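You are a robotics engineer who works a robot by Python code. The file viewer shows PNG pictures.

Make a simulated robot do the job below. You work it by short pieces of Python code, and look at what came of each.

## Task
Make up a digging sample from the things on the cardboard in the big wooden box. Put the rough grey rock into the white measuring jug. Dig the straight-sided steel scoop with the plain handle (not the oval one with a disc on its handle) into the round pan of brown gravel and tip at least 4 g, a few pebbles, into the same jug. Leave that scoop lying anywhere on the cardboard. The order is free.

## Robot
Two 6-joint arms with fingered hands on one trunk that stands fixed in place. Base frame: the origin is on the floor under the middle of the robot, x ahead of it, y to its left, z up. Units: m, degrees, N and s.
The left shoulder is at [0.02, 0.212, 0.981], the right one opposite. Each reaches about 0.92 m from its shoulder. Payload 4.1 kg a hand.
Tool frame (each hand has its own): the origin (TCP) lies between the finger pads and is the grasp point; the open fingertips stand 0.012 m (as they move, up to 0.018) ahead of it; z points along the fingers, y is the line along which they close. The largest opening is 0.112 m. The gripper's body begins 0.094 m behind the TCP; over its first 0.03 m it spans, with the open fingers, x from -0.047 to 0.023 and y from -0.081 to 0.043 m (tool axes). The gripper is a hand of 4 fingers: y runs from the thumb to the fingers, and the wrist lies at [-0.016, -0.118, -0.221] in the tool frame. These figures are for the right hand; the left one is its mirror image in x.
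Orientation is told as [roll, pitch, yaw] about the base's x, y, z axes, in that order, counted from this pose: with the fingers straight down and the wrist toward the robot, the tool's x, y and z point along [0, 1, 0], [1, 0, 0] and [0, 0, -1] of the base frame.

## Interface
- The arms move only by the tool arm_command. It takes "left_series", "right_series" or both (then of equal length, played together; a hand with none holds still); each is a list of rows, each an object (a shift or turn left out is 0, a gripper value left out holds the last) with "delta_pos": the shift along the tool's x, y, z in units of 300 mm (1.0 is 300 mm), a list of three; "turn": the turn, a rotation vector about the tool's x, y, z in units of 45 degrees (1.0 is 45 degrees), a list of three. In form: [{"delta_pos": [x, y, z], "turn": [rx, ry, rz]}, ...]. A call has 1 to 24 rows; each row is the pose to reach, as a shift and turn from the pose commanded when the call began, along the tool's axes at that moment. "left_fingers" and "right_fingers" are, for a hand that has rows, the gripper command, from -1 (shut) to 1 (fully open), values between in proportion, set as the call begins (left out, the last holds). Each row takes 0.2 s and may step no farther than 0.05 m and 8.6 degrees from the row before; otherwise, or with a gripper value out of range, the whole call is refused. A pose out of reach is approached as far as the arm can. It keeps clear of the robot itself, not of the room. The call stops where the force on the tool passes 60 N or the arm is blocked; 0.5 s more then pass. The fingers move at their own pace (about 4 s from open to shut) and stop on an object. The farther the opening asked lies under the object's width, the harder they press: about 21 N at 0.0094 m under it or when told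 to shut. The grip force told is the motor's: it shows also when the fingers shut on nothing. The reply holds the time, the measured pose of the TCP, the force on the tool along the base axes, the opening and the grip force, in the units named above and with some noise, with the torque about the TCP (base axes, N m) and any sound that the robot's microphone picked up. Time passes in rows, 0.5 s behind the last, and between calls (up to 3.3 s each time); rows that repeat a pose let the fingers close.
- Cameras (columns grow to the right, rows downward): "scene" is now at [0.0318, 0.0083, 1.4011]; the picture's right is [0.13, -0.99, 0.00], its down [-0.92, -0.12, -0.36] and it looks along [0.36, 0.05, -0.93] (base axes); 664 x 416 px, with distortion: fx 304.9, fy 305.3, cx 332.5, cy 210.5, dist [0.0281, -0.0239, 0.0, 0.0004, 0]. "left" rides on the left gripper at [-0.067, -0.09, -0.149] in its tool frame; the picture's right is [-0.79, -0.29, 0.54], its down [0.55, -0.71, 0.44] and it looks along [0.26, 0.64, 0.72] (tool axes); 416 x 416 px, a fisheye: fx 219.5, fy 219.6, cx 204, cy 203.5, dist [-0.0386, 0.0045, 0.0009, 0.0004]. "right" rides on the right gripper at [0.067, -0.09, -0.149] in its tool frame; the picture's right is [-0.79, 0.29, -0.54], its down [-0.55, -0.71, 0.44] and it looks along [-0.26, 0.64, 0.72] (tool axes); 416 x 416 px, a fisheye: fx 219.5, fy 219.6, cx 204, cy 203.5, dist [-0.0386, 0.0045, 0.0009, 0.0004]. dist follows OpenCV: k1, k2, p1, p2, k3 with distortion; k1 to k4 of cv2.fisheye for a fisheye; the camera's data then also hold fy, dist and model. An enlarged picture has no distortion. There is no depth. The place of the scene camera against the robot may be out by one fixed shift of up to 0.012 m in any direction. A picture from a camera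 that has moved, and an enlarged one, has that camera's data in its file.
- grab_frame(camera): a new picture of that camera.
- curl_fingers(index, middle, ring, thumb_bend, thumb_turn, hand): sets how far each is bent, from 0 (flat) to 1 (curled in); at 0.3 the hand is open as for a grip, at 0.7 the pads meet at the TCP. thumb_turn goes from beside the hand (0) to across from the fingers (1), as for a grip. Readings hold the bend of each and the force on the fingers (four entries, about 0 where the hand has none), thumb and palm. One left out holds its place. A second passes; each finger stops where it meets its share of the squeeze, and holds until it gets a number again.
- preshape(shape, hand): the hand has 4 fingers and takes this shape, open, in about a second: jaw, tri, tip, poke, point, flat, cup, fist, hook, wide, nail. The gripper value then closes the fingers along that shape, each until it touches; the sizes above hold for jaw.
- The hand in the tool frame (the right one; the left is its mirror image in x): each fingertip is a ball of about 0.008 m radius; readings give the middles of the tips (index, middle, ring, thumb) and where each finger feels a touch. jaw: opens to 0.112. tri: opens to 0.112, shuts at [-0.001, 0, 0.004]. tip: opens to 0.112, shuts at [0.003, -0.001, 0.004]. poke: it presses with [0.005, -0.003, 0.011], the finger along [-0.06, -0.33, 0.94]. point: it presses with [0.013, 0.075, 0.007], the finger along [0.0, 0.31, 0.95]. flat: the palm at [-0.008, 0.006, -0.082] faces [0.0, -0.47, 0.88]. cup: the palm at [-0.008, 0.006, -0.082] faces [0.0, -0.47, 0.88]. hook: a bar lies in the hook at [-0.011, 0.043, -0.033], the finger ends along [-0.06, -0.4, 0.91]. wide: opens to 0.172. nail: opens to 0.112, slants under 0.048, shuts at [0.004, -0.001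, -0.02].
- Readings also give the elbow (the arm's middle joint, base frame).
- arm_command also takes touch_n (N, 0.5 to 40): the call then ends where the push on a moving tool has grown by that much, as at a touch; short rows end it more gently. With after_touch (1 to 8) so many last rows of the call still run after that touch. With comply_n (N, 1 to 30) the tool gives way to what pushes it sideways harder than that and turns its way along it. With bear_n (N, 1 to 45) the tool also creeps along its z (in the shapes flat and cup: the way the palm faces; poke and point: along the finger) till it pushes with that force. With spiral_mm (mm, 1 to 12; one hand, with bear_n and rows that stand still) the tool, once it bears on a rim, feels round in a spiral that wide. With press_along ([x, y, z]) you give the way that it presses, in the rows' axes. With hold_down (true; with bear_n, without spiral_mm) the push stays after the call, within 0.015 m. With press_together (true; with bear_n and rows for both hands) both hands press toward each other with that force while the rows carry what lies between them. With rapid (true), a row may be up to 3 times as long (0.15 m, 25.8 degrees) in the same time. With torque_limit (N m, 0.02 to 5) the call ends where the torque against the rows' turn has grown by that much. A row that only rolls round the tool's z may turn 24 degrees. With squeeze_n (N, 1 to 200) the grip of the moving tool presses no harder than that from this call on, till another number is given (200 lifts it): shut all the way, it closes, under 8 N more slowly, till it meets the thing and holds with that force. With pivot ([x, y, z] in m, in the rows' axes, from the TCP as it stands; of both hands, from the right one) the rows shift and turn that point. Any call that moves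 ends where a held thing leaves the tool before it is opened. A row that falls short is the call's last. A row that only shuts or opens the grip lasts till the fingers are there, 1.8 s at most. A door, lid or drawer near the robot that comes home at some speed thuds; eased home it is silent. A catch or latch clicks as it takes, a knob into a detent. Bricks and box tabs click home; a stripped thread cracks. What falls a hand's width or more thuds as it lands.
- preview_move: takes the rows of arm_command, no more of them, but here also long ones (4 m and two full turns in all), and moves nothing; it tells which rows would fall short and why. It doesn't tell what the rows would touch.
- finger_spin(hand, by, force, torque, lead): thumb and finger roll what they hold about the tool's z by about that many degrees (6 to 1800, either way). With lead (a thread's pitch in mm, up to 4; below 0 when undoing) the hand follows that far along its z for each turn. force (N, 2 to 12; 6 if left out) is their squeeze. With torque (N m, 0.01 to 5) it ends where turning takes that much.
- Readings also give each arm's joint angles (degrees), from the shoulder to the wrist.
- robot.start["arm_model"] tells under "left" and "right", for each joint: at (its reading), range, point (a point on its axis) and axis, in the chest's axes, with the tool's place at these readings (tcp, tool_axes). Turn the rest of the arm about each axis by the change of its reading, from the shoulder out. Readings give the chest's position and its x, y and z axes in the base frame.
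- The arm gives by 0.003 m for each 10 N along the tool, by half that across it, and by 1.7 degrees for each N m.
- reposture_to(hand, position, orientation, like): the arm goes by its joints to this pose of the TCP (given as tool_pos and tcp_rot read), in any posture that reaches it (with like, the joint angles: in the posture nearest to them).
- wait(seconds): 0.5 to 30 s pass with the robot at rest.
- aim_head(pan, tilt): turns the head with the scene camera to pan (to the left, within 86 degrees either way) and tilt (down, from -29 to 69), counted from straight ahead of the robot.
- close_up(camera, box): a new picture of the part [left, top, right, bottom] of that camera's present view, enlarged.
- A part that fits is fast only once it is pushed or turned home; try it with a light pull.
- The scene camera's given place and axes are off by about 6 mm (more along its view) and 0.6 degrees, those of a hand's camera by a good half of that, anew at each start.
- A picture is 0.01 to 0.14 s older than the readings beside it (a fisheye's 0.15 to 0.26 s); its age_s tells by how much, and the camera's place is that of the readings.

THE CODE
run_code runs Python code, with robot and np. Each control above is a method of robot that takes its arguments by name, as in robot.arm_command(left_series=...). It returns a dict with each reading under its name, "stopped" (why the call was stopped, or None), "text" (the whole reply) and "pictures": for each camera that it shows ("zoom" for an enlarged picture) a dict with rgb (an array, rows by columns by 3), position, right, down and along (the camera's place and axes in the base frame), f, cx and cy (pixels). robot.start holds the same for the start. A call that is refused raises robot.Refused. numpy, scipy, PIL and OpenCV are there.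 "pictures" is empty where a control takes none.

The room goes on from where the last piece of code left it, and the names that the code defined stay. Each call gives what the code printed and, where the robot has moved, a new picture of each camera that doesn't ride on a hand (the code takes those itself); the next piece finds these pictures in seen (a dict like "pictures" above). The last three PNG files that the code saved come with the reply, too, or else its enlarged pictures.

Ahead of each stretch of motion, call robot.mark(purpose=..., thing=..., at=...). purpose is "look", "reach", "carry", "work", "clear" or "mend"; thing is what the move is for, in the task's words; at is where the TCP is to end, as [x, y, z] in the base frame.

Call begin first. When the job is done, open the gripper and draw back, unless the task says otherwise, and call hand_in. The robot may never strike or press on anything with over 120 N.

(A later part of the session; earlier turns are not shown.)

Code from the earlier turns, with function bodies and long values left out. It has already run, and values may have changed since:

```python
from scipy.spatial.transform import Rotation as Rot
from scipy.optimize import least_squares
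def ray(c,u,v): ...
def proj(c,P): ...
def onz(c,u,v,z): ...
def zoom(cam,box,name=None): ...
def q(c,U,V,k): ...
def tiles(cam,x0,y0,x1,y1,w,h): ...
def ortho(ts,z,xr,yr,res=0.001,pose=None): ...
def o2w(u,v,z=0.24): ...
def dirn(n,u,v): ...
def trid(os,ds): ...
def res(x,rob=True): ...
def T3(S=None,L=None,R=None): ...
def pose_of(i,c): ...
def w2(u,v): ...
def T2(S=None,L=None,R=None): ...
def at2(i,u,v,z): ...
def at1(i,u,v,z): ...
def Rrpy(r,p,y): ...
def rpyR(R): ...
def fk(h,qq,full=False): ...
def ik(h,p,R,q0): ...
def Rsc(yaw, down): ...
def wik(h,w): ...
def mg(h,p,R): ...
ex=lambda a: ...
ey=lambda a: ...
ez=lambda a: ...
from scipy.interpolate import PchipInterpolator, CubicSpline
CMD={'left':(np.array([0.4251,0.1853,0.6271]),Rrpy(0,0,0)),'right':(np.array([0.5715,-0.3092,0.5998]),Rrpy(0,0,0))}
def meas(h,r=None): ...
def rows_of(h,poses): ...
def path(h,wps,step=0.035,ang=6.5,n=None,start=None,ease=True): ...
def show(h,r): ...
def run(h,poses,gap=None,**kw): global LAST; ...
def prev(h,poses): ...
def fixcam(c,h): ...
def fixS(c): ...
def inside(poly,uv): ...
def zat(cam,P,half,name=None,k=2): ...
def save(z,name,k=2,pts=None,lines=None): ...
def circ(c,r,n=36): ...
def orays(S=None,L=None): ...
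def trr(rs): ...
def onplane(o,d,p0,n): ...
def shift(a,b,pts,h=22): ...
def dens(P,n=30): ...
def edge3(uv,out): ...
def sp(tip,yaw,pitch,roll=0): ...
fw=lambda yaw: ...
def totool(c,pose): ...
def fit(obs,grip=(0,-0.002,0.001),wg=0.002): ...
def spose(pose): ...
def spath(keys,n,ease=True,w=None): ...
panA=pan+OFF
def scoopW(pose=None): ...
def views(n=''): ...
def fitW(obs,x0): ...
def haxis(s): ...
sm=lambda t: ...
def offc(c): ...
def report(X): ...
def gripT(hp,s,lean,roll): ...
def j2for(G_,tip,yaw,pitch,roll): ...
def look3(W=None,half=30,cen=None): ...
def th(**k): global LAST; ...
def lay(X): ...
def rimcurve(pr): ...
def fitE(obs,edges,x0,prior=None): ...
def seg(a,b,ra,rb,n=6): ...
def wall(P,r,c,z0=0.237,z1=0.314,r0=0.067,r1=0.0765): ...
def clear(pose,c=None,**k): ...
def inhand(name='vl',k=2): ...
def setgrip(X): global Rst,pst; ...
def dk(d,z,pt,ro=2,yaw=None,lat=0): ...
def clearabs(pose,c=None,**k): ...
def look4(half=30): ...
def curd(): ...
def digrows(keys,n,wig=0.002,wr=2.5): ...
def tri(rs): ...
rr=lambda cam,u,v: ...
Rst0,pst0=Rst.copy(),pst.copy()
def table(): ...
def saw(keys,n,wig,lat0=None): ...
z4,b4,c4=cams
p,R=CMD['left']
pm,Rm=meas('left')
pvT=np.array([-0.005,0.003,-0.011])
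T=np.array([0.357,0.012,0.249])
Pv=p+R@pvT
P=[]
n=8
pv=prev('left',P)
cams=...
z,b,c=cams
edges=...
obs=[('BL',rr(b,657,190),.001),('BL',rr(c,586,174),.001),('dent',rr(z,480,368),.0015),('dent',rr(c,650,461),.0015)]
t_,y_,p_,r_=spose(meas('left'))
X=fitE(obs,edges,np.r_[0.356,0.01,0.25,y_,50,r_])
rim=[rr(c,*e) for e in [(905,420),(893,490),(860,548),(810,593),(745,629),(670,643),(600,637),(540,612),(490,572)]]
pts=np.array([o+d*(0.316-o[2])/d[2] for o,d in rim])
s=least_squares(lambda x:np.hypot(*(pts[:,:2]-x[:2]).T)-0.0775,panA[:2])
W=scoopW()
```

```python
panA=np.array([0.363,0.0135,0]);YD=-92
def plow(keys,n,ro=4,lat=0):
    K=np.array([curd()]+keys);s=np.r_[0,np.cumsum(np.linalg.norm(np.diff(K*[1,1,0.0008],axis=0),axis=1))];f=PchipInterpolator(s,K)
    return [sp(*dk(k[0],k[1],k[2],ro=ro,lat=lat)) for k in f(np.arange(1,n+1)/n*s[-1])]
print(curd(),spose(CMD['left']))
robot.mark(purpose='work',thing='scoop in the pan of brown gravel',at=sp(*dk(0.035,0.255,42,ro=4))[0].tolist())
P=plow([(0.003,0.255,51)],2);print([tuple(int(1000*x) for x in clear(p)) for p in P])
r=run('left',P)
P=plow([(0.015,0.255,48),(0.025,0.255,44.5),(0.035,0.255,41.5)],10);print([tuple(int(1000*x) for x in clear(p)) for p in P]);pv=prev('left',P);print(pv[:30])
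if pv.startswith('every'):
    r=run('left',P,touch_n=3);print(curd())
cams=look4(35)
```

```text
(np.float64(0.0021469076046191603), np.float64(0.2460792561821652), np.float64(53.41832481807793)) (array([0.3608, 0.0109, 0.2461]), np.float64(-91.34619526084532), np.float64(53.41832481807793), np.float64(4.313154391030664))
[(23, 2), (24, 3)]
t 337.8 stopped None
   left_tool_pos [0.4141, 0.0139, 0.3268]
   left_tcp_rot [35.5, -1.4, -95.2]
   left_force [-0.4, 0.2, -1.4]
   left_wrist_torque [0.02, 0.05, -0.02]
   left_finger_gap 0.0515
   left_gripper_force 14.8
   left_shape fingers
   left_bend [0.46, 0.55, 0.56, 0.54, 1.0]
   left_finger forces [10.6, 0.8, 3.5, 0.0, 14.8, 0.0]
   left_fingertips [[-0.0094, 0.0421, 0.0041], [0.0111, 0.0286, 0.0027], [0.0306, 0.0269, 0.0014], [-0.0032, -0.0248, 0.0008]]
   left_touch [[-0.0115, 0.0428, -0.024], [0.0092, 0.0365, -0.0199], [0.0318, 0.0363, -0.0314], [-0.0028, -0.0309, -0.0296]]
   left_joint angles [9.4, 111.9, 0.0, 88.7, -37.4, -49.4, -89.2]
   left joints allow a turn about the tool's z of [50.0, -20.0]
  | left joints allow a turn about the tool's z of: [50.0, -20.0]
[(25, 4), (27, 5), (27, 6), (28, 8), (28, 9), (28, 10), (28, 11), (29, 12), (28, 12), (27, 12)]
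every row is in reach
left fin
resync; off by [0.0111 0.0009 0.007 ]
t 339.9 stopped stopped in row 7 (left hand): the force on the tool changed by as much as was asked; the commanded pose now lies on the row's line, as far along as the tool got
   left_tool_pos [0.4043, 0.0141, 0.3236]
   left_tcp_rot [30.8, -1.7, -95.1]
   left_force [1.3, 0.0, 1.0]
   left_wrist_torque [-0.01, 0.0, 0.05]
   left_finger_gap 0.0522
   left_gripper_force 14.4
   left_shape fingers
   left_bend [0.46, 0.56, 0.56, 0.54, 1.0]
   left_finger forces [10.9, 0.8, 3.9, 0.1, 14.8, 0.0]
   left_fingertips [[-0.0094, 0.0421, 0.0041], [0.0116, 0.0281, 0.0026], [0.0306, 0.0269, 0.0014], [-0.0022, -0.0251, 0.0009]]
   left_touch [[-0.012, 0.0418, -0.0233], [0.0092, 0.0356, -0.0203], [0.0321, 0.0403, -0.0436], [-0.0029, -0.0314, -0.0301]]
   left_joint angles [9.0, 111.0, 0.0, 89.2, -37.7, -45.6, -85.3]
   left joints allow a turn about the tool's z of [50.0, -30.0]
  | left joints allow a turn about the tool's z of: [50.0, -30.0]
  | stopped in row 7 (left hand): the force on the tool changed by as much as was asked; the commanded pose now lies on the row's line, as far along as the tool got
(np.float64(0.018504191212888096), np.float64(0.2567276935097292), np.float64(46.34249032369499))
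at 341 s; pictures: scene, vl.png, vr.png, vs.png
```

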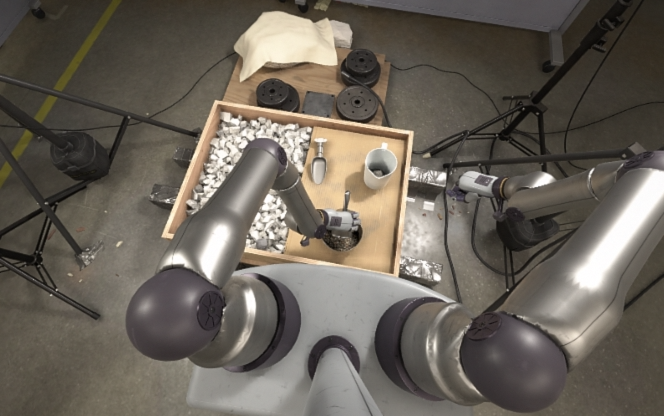

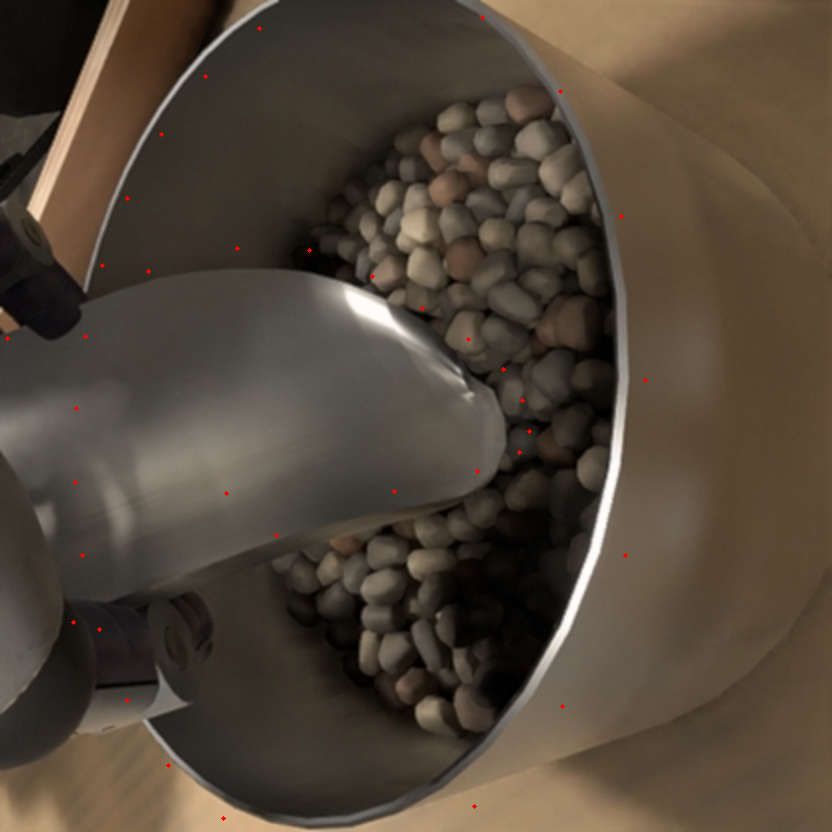

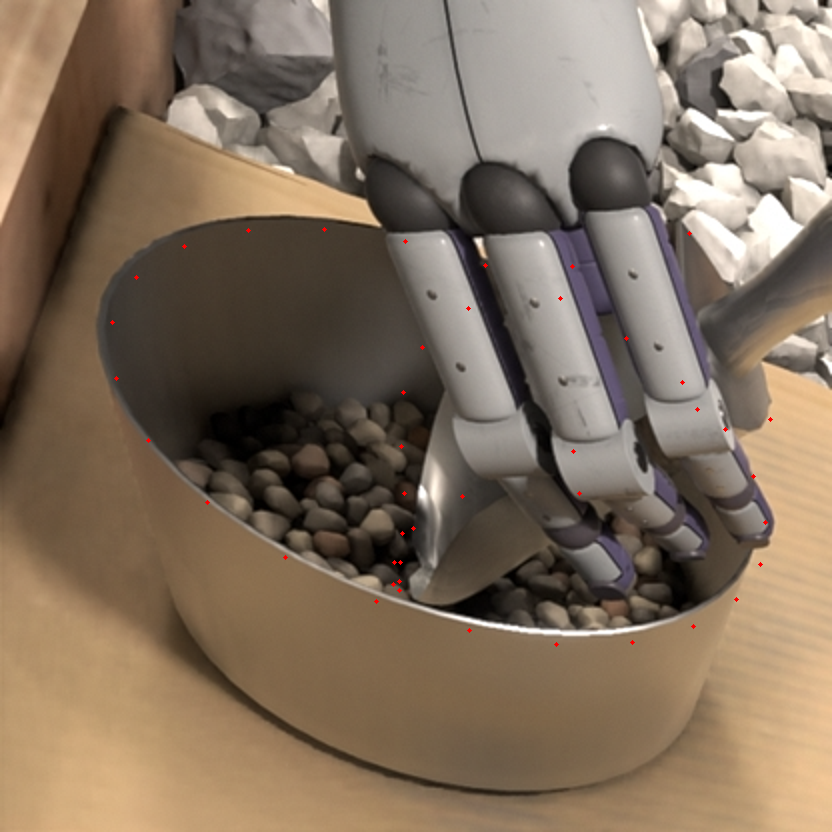

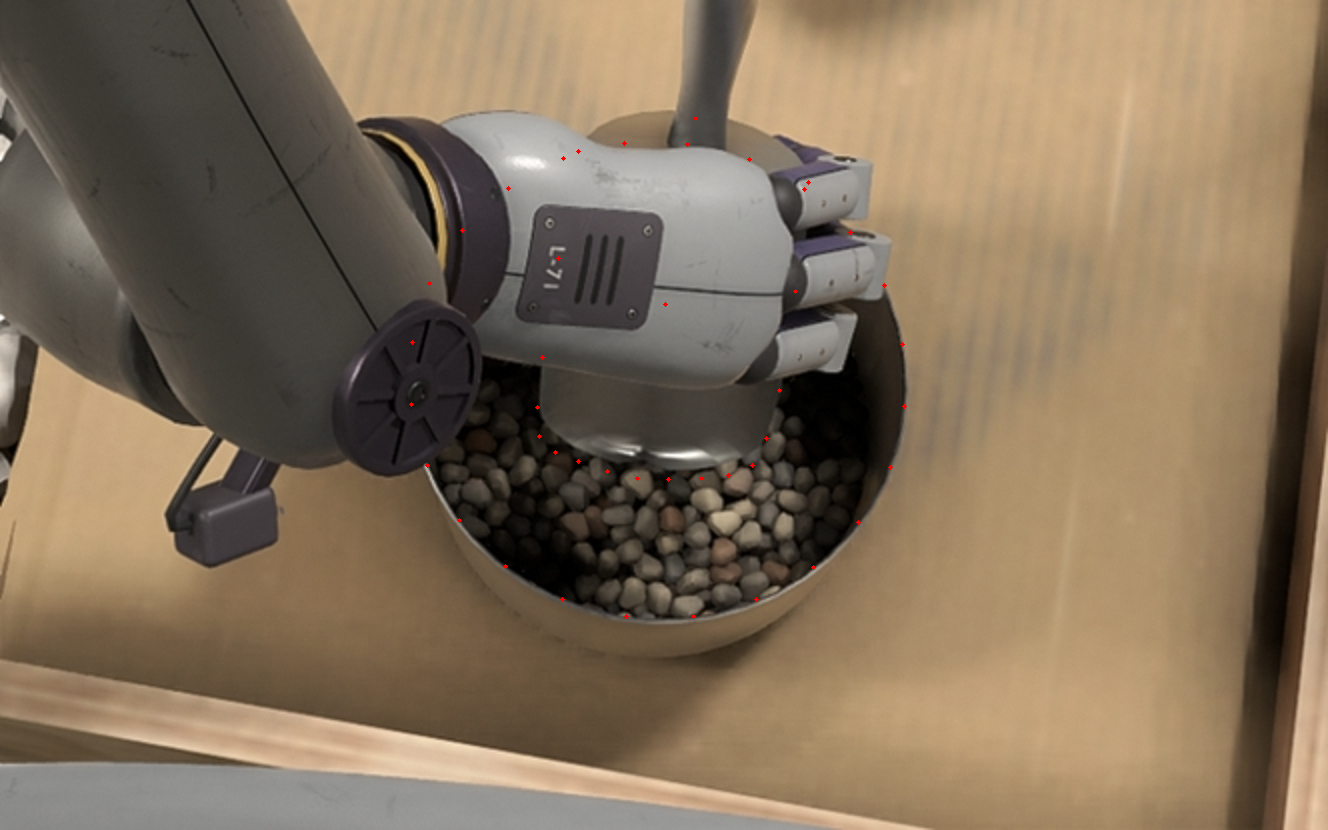

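```python
p,R=meas('left');CMD['left']=(p+[-0.0004,0,-0.0015],R);d0,z0,p0=curd();print(d0,z0,p0)
P=plow([(d0+0.02,z0+0.002,p0+1)],6);print([tuple(int(1000*x) for x in clear(p)) for p in P]);pv=prev('left',P);print(pv[:30])
if pv.startswith('every'):
    r=run('left',P,touch_n=10);print(curd())
cams=look4(35)
```

```text
0.018903947543695745 0.2552276935097292 46.34249032369499
[(31, 11), (31, 13), (29, 16), (27, 18), (24, 20), (22, 22)]
every row is in reach
left fin
t 346.5 stopped None
   left_tool_pos [0.3835, 0.0133, 0.3269]
   left_tcp_rot [30.9, -1.8, -94.4]
   left_force [2.6, -0.4, 1.6]
   left_wrist_torque [0.04, -0.01, -0.01]
   left_finger_gap 0.0521
   left_gripper_force 14.8
   left_shape fingers
   left_bend [0.46, 0.56, 0.56, 0.54, 1.0]
   left_finger forces [10.0, 0.8, 5.0, 0.0, 14.8, 0.0]
   left_fingertips [[-0.0094, 0.0421, 0.0041], [0.0116, 0.0281, 0.0026], [0.0306, 0.0269, 0.0014], [-0.0022, -0.0251, 0.0009]]
   left_touch [[-0.0111, 0.041, -0.0223], [0.009, 0.0354, -0.0193], [0.0323, 0.04, -0.0448], [-0.0017, -0.0306, -0.0296]]
   left_joint angles [8.6, 111.1, 0.0, 93.1, -34.9, -49.2, -88.2]
   left joints allow a turn about the tool's z of [50.0, -30.0]
  | left joints allow a turn about the tool's z of: [50.0, -30.0]
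(np.float64(0.03890394754369572), np.float64(0.2572276935097292), np.float64(47.34249032369498))
at 348 s; pictures: scene, vl.png, vr.png, vs.png
```

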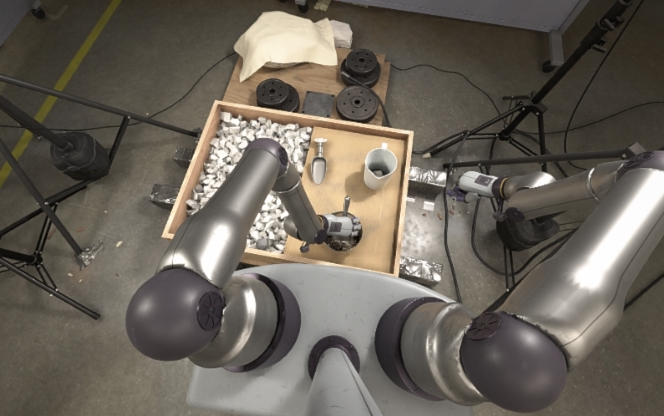

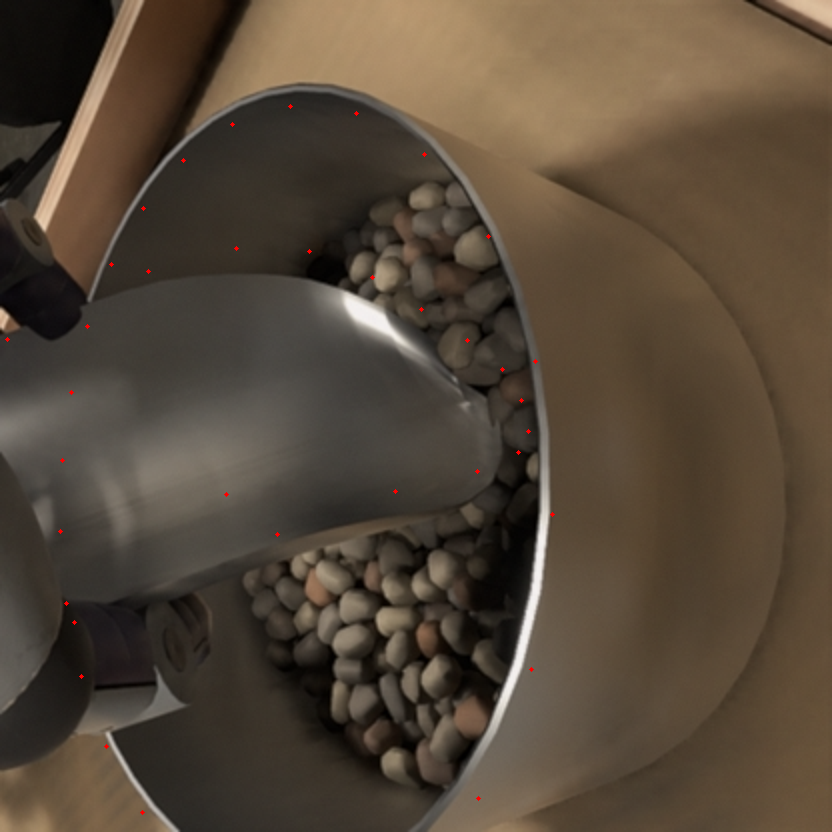

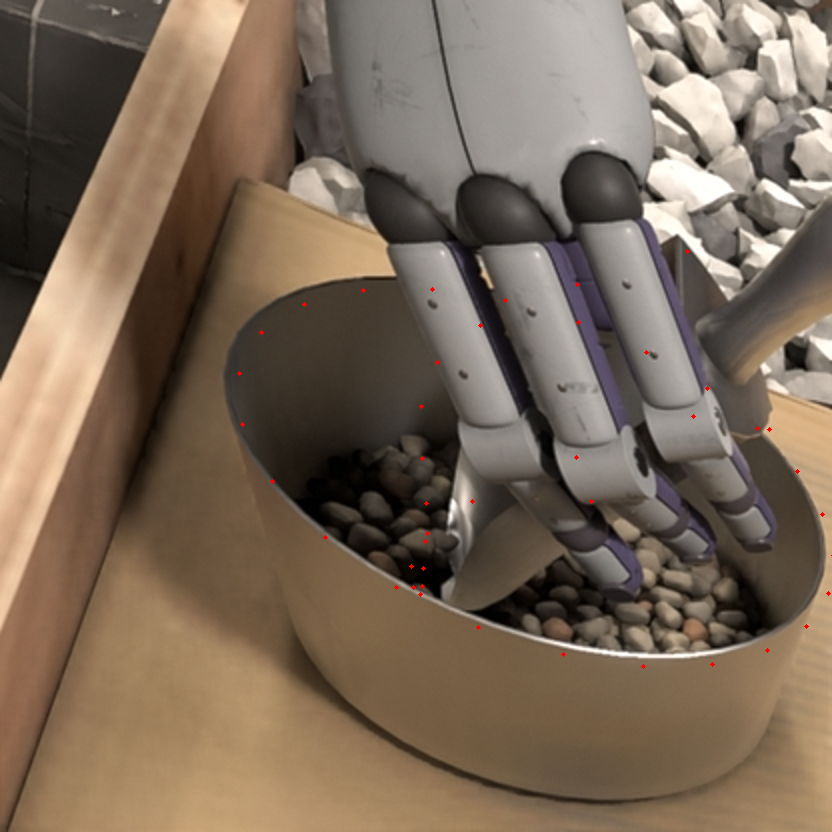

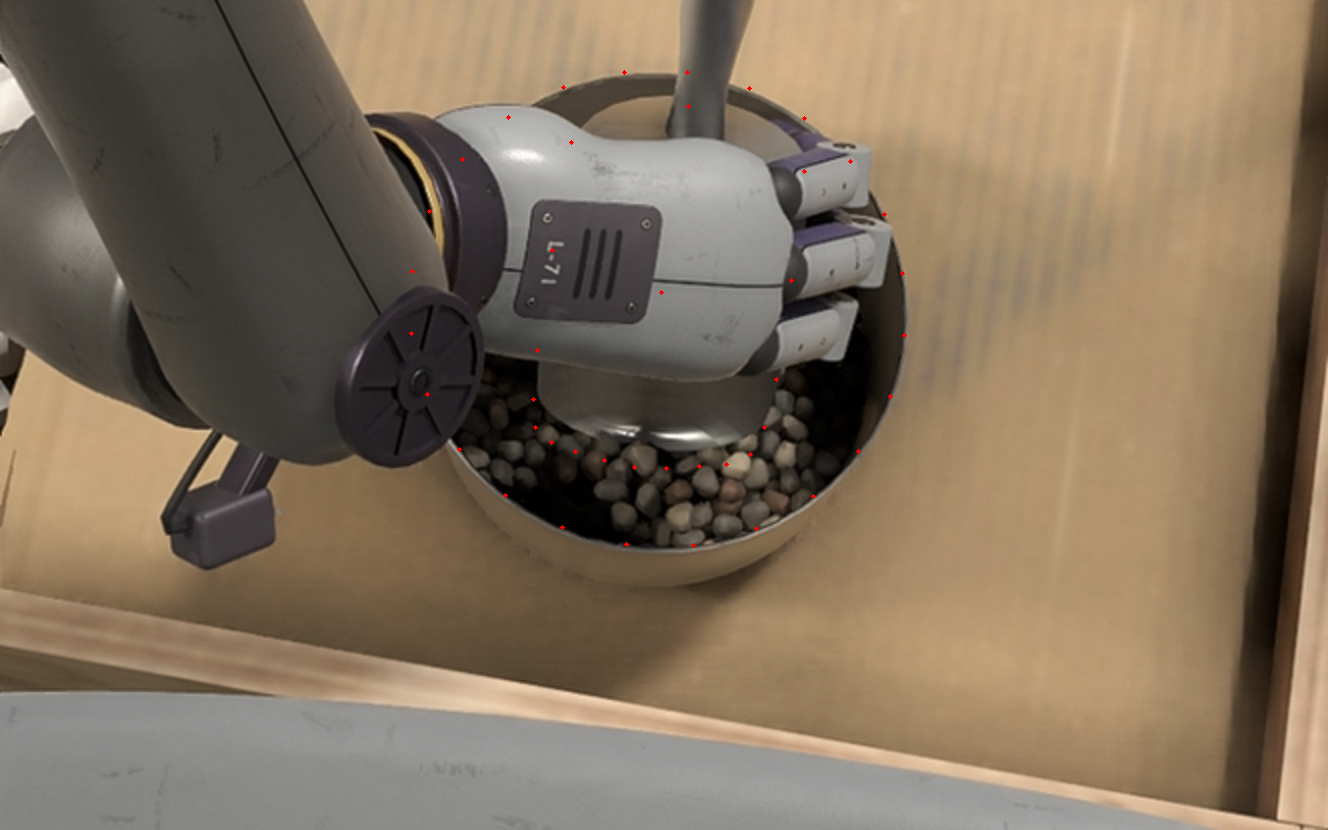

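```python
z,b,c=cams
edges=[rr(z,*e) for e in [(95,300),(170,279),(250,273),(330,285),(385,310),(440,352),(487,400),(500,445),(485,490),(420,515),(330,531),(230,562),(140,595)]]
edges+=[rr(c,*e) for e in [(538,385),(555,417),(590,435),(690,450),(735,443),(768,415)]]+[rr(b,*e) for e in [(456,465),(447,520),(510,510),(478,543),(458,575)]]
obs=[('BL',rr(b,680,234),.001),('dent',rr(z,465,392),.0015),('dent',rr(c,645,441),.0015)]
t_,y_,p_,r_=spose(meas('left'))
X=fitE(obs,edges,np.r_[t_,y_,p_+4,r_]);report(X);setgrip(X)
d0,z0,p0=curd();print(d0,z0,p0,spose(CMD['left']))
p,R=CMD['left'];dd=0.053-d0
P=[(p+(fw(YD)*dd+[0,0,0.0005])*i/7,R) for i in range(1,8)]
print([tuple(int(1000*x) for x in clear(p)) for p in P]);pv=prev('left',P);print(pv[:30])
if pv.startswith('every') and dd<0.028:
    robot.mark(purpose='work',thing='scoop in the pan of brown gravel',at=P[-1][0].tolist())
    r=run('left',P,touch_n=9);print(curd())
cams=look4(35)
```

```text
[  0.3327   0.0124   0.2572 -89.7393  50.9193   2.7701] rms 0.9737949226152036 2.2697261500176396
BL [0.3876 0.0462 0.3806] tool [ 0.0294 -0.0314 -0.0462]
BR [ 0.3907 -0.0236  0.379 ] tool [ 0.0348  0.0379 -0.0385]
tip [0.3327 0.0124 0.2572] tool [-0.0792  0.0026  0.0339]
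grip [0.4144 0.0123 0.3936] tool [ 0.0608  0.0007 -0.0414]
ball [0.444  0.0126 0.4359] tool [ 0.1078 -0.0006 -0.0626]
dent [0.3332 0.0124 0.2594] tool [-0.0777  0.0027  0.0323]
[[ 0.9384  0.0701  0.3383]
 [-0.0268  0.991  -0.1309]
 [-0.3445  0.1138  0.9319]]
pst [ 0.0861 -0.0009 -0.0045] Rst [ -7.1754 -20.0251   2.8417]
0.02996029711177097 0.25466870967956906 51.82266803928669 (array([0.333 , 0.0129, 0.2547]), np.float64(-90.01339733172134), np.float64(51.82266803928669), np.float64(2.6788101137947384))
[(24, 23), (21, 24), (19, 24), (16, 25), (13, 25), (11, 24), (8, 24)]
every row is in reach
left fin
t 353.2 stopped None
   left_tool_pos [0.3628, 0.0136, 0.3283]
   left_tcp_rot [31.1, -1.9, -94.3]
   left_force [3.8, 0.2, 3.3]
   left_wrist_torque [0.03, -0.02, -0.03]
   left_finger_gap 0.0524
   left_gripper_force 16.2
   left_shape fingers
   left_bend [0.45, 0.56, 0.56, 0.54, 1.0]
   left_finger forces [9.8, 0.9, 6.1, 0.0, 15.1, 0.0]
   left_fingertips [[-0.0094, 0.0421, 0.0041], [0.0116, 0.0281, 0.0026], [0.0306, 0.0269, 0.0014], [-0.0012, -0.0251, 0.0013]]
   left_touch [[-0.012, 0.0428, -0.0227], [0.0089, 0.036, -0.0198], [0.0317, 0.0397, -0.0462], [-0.0019, -0.0308, -0.0304]]
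   left_joint angles [9.4, 111.7, 0.0, 96.1, -33.8, -52.3, -91.3]
   left joints allow a turn about the tool's z of [60.0, -20.0]
  | left joints allow a turn about the tool's z of: [60.0, -20.0]
(np.float64(0.05299999999999997), np.float64(0.25516870967956906), np.float64(51.82266803928669))
at 354 s; pictures: scene, vl.png, vr.png, vs.png
```

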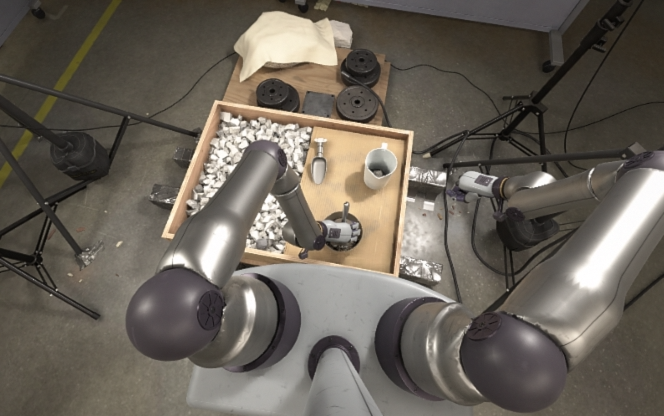

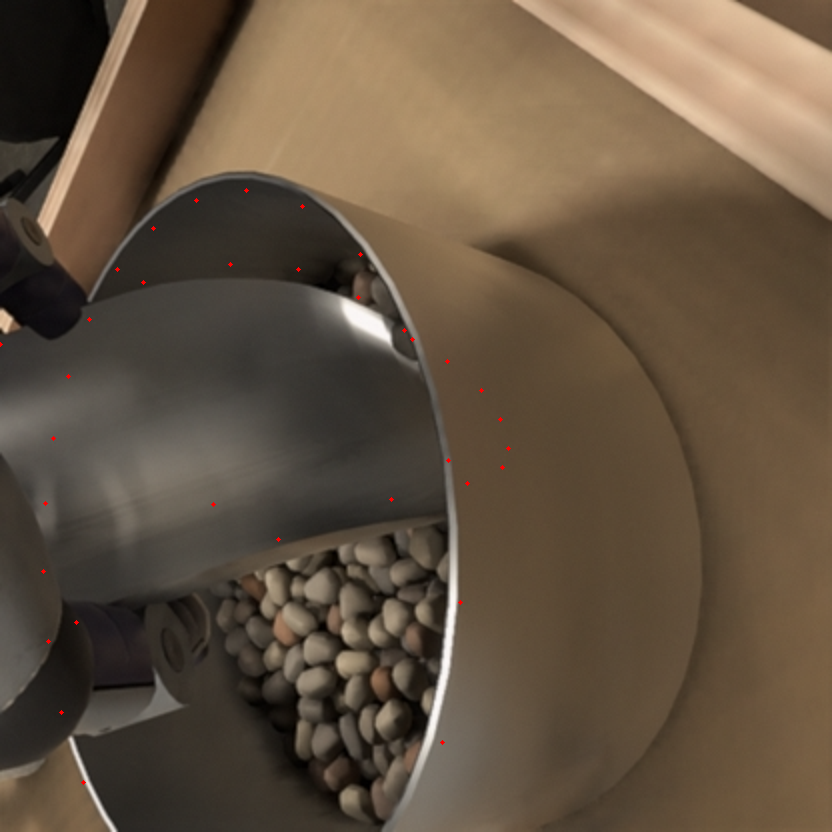

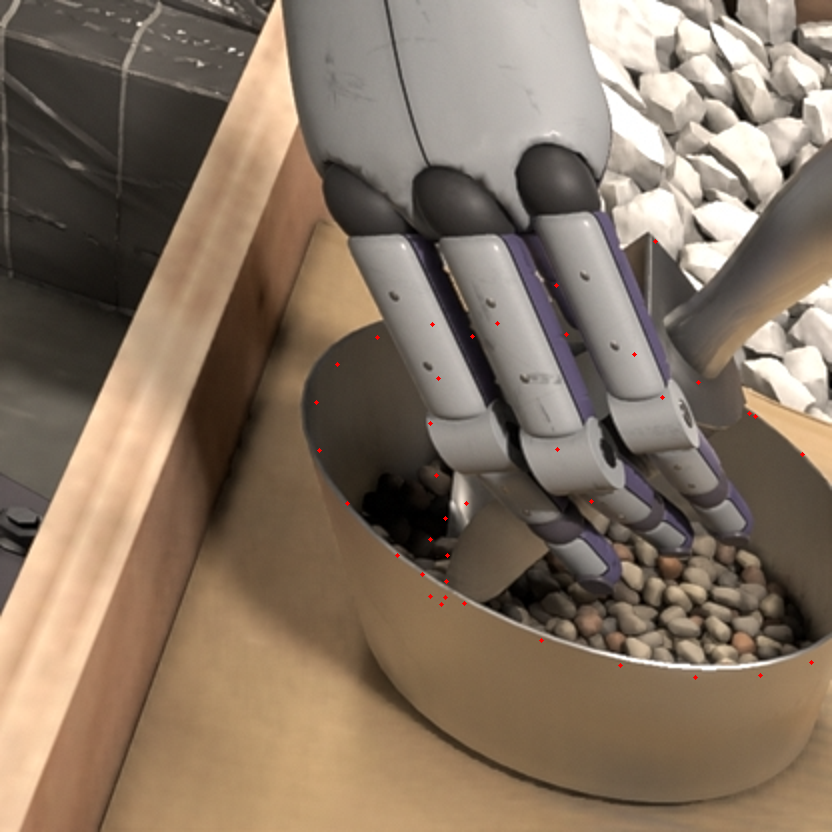

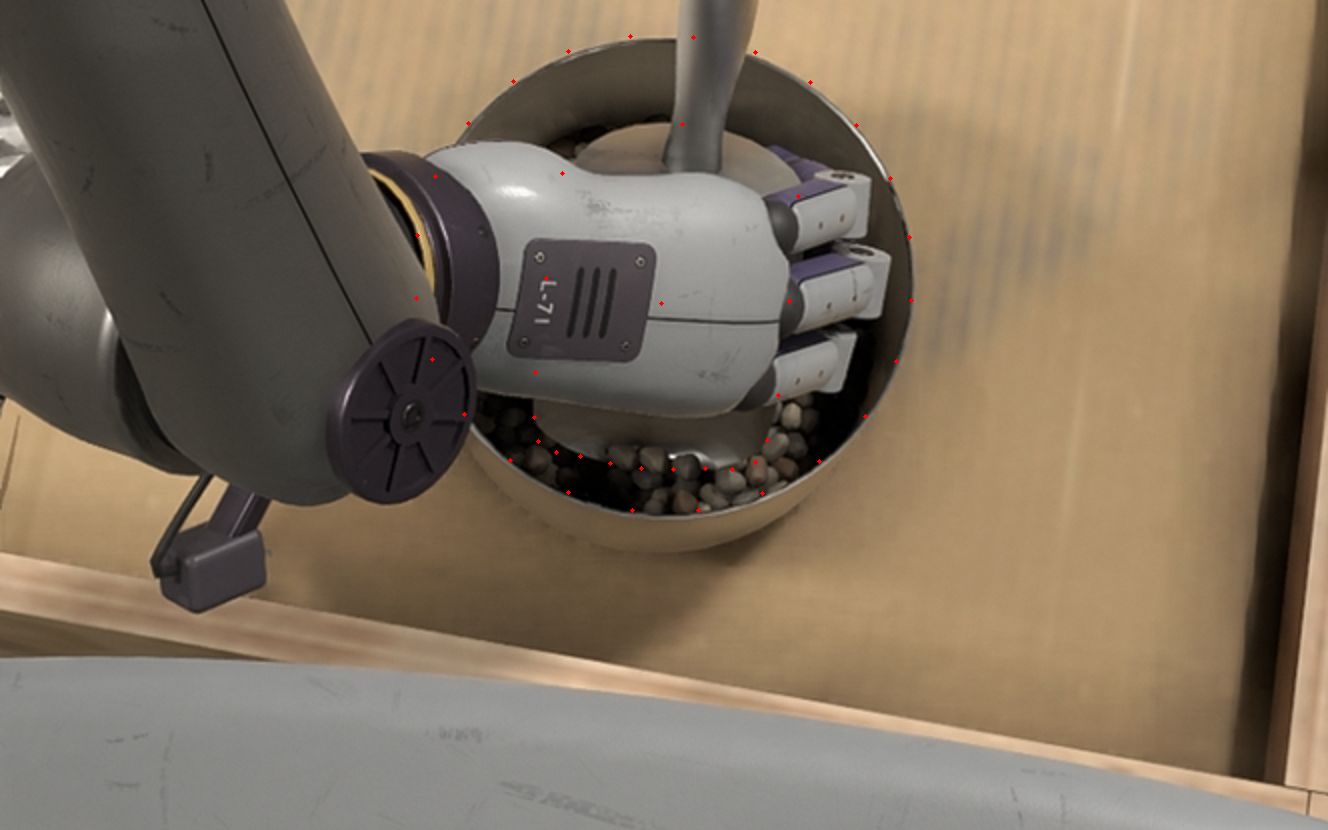

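```python
YD=-90;print(spose(CMD['left']))
P=plow([(0.058,0.256,45),(0.064,0.259,35)],8,ro=2);print([tuple(int(1000*x) for x in clear(p)) for p in P]);pv=prev('left',P);print(pv[:30])
if pv.startswith('every'):
    robot.mark(purpose='work',thing='scoop in the pan of brown gravel',at=P[-1][0].tolist())
    r=run('left',P,touch_n=8);print(curd())
cams=look4(26)
```

```text
(array([0.31  , 0.0137, 0.2552]), np.float64(-90.01339733172134), np.float64(51.82266803928669), np.float64(2.6788101137947384))
[(8, 23), (7, 22), (7, 21), (7, 21), (6, 20), (6, 19), (6, 18), (5, 18)]
every row is in reach
left fin
t 360.1 stopped None
   left_tool_pos [0.3688, 0.0152, 0.3143]
   left_tcp_rot [14.3, -3.7, -94.0]
   left_force [4.3, 0.4, 1.6]
   left_wrist_torque [0.03, -0.01, 0.01]
   left_finger_gap 0.0524
   left_gripper_force 15.7
   left_shape fingers
   left_bend [0.45, 0.56, 0.56, 0.54, 1.0]
   left_finger forces [9.6, 1.0, 6.1, 0.0, 14.7, 0.0]
   left_fingertips [[-0.0094, 0.0421, 0.0041], [0.0116, 0.0281, 0.0026], [0.0306, 0.0269, 0.0014], [-0.0012, -0.0251, 0.0013]]
   left_touch [[-0.012, 0.0423, -0.0222], [0.0089, 0.036, -0.0209], [0.032, 0.0405, -0.0468], [-0.0018, -0.0311, -0.0299]]
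   left_joint angles [9.4, 109.4, 0.0, 88.5, -46.9, -32.3, -66.4]
   left joints allow a turn about the tool's z of [30.0, -50.0]
  | left joints allow a turn about the tool's z of: [30.0, -50.0]
(np.float64(0.064), np.float64(0.25899999999999995), np.float64(34.999999999999986))
at 362 s; pictures: scene, vl.png, vr.png, vs.png
```

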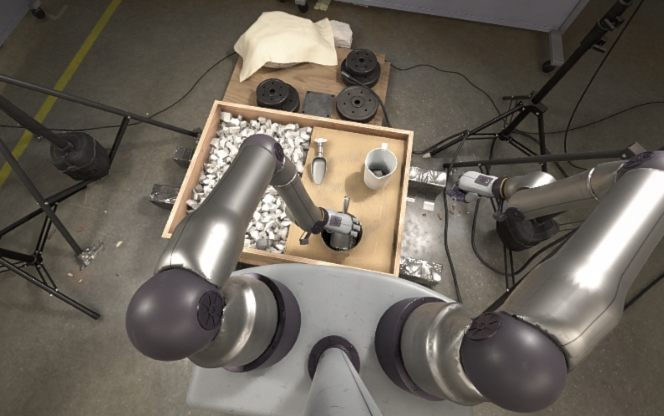

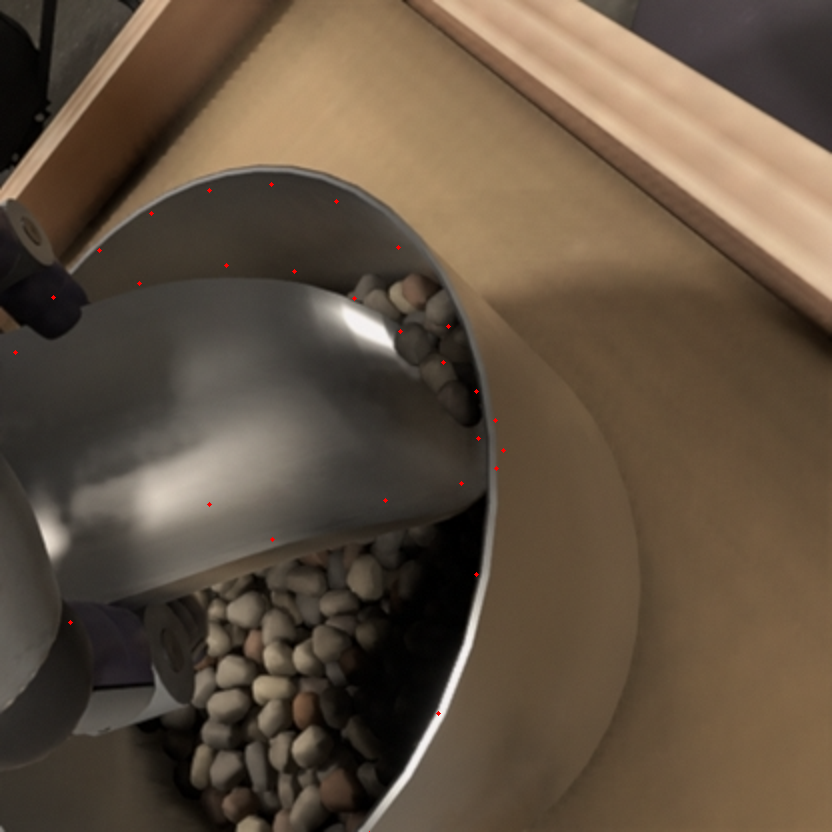

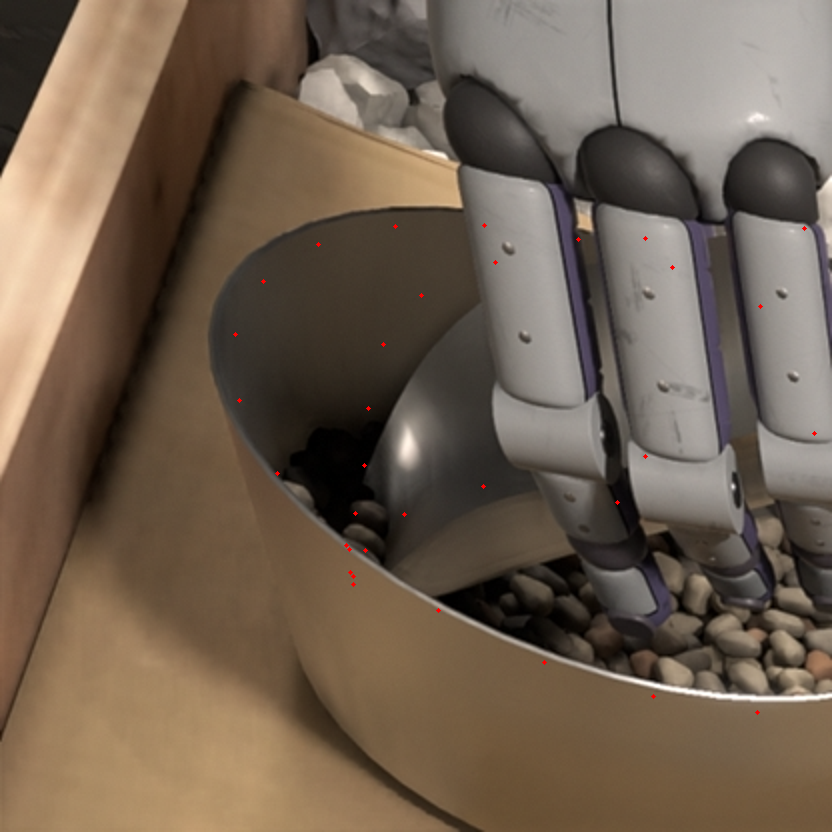

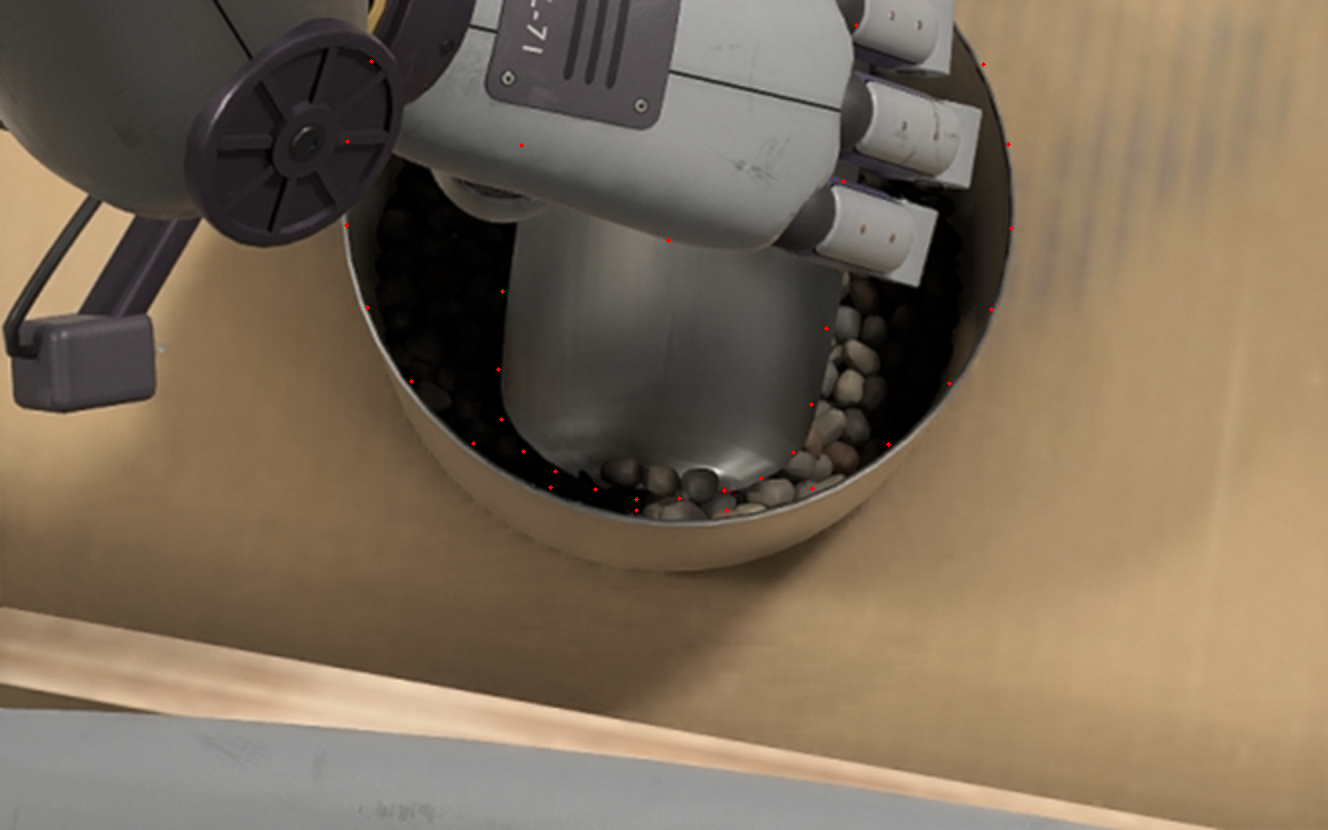

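```python
def bright(cam,g=0.55):
    c2=dict(cam);c2['rgb']=(255*(np.asarray(cam['rgb'])/255.)**g).astype(np.uint8);return c2
tip=spose(meas('left'))[0]
c=offc(zat('scene',tip+[0.005,0,0.005],10));save(bright(c),'vs',2,None)
z=fixcam(zoom('left',[230,175,300,245]),'left');save(bright(z),'vl',2,None)
b=offc(zat('right',tip+[0.0,0,0.015],12));save(bright(b),'vr',2,None)
```

```text
at 366 s; pictures: vs.png, vl.png, vr.png
```

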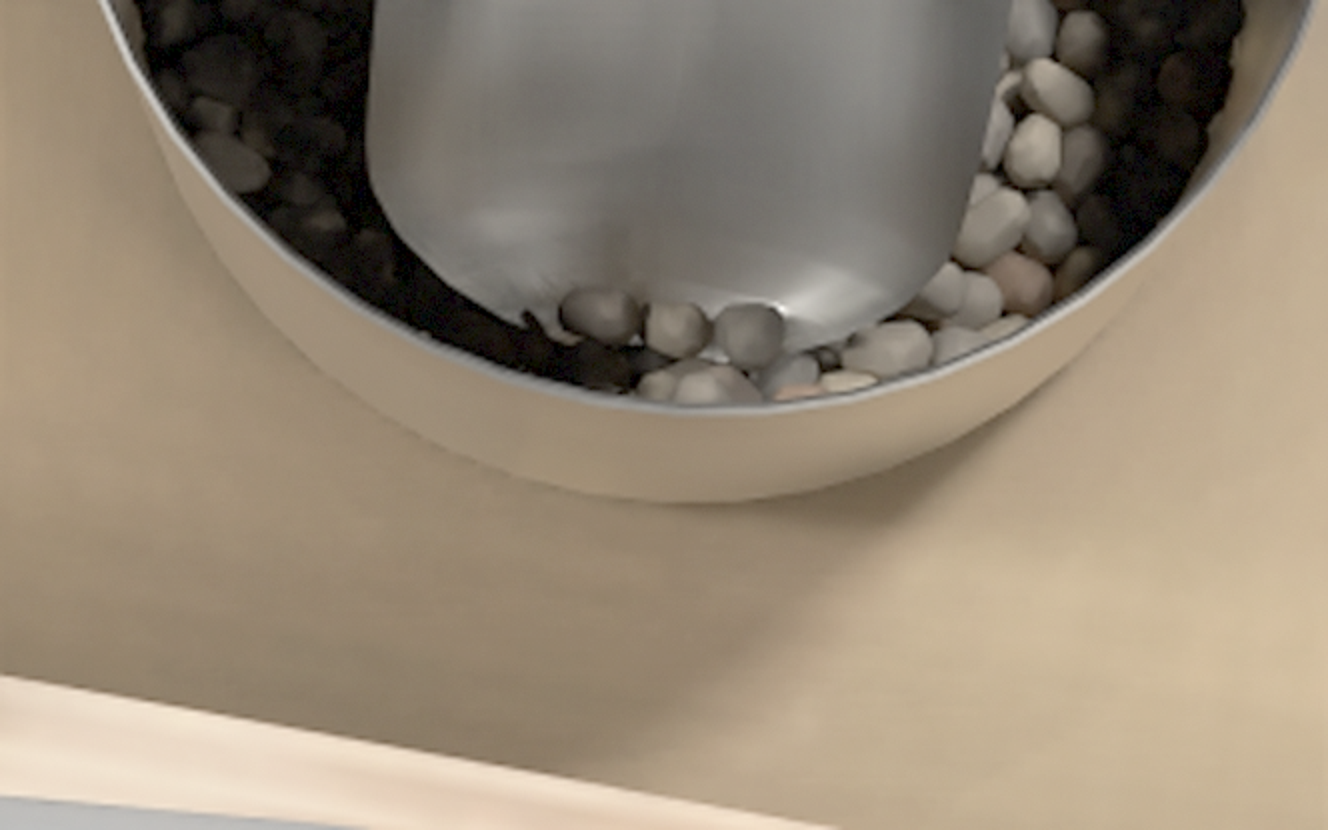

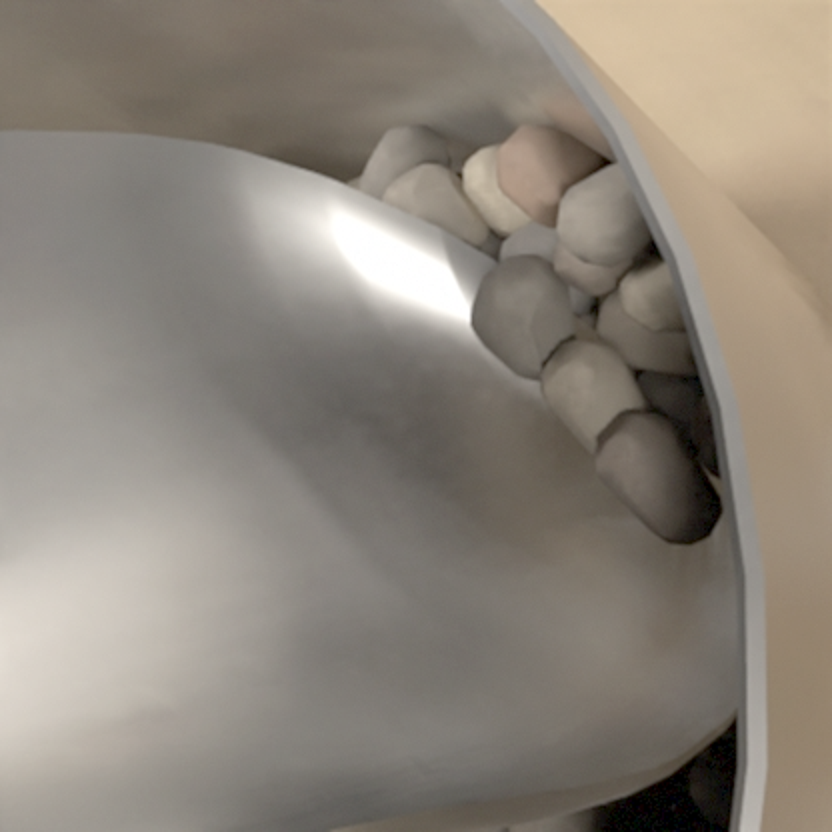

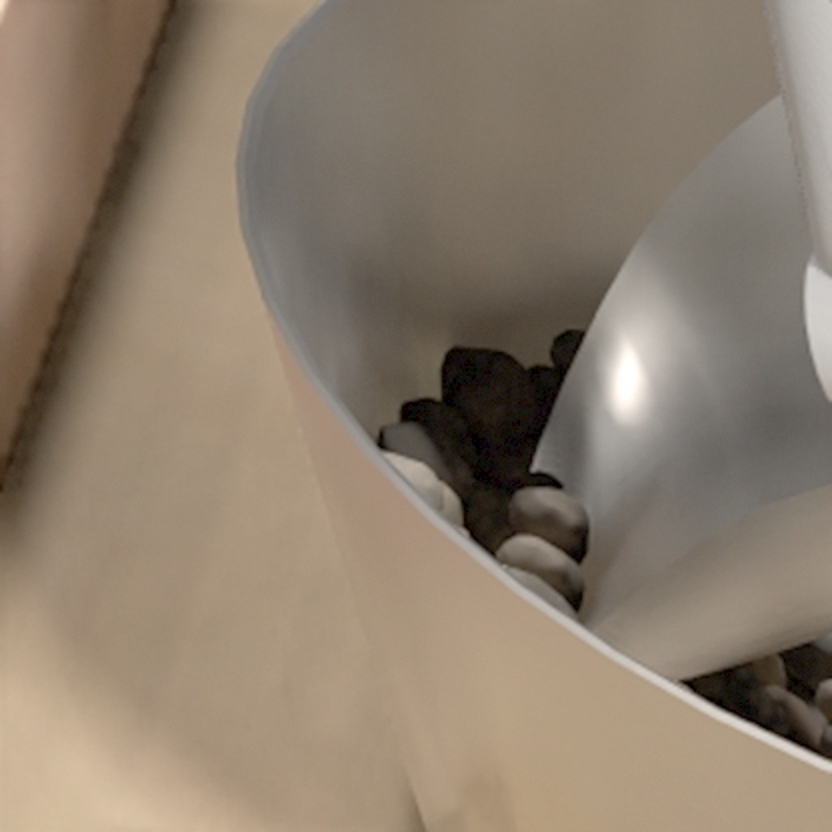

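```python
P=[sp(*dk(d,zz,pt,ro=2,lat=l)) for d,zz,pt,l in [(0.0655,0.2605,35,0.002),(0.0675,0.2615,34.5,0.003),(0.0695,0.2622,34,0.002),(0.072,0.263,33,0.001)]]
print([tuple(int(1000*x) for x in clear(p)) for p in P]);pv=prev('left',P);print(pv[:30])
if pv.startswith('every'):
    robot.mark(purpose='work',thing='scoop in the pan of brown gravel',at=P[-1][0].tolist())
    r=run('left',P,touch_n=6);print(curd())
cams=look4(26)
tip=spose(meas('left'))[0]
c=offc(zat('scene',tip+[0.01,0,0.005],14));save(bright(c),'vs',2,circ([*panA[:2],0.316],0.0775,48))
z=fixcam(zoom('left',[220,165,320,265]),'left');save(bright(z),'vl',2,None)
```

```text
[(4, 20), (2, 21), (0, 20), (-1, 19)]
every row is in reach
left fin
t 371.1 stopped None
   left_tool_pos [0.3605, 0.0133, 0.315]
   left_tcp_rot [12.4, -3.9, -94.0]
   left_force [1.7, 0.1, 0.1]
   left_wrist_torque [0.02, -0.02, -0.01]
   left_finger_gap 0.0522
   left_gripper_force 14.7
   left_shape fingers
   left_bend [0.45, 0.56, 0.56, 0.54, 1.0]
   left_finger forces [9.3, 0.7, 4.6, 0.0, 14.2, 0.0]
   left_fingertips [[-0.0094, 0.0421, 0.0041], [0.0116, 0.0281, 0.0026], [0.0306, 0.0269, 0.0014], [-0.0018, -0.0248, 0.0016]]
   left_touch [[-0.0122, 0.0423, -0.0228], [0.0089, 0.0365, -0.0201], [0.0308, 0.0405, -0.0456], [-0.0018, -0.0309, -0.0302]]
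   left_joint angles [9.4, 109.1, 0.0, 89.1, -48.0, -31.4, -64.3]
   left joints allow a turn about the tool's z of [30.0, -50.0]
  | left joints allow a turn about the tool's z of: [30.0, -50.0]
(np.float64(0.07199999999999995), np.float64(0.263), np.float64(33.00000000000001))
at 374 s; pictures: scene, vr.png, vs.png, vl.png
```

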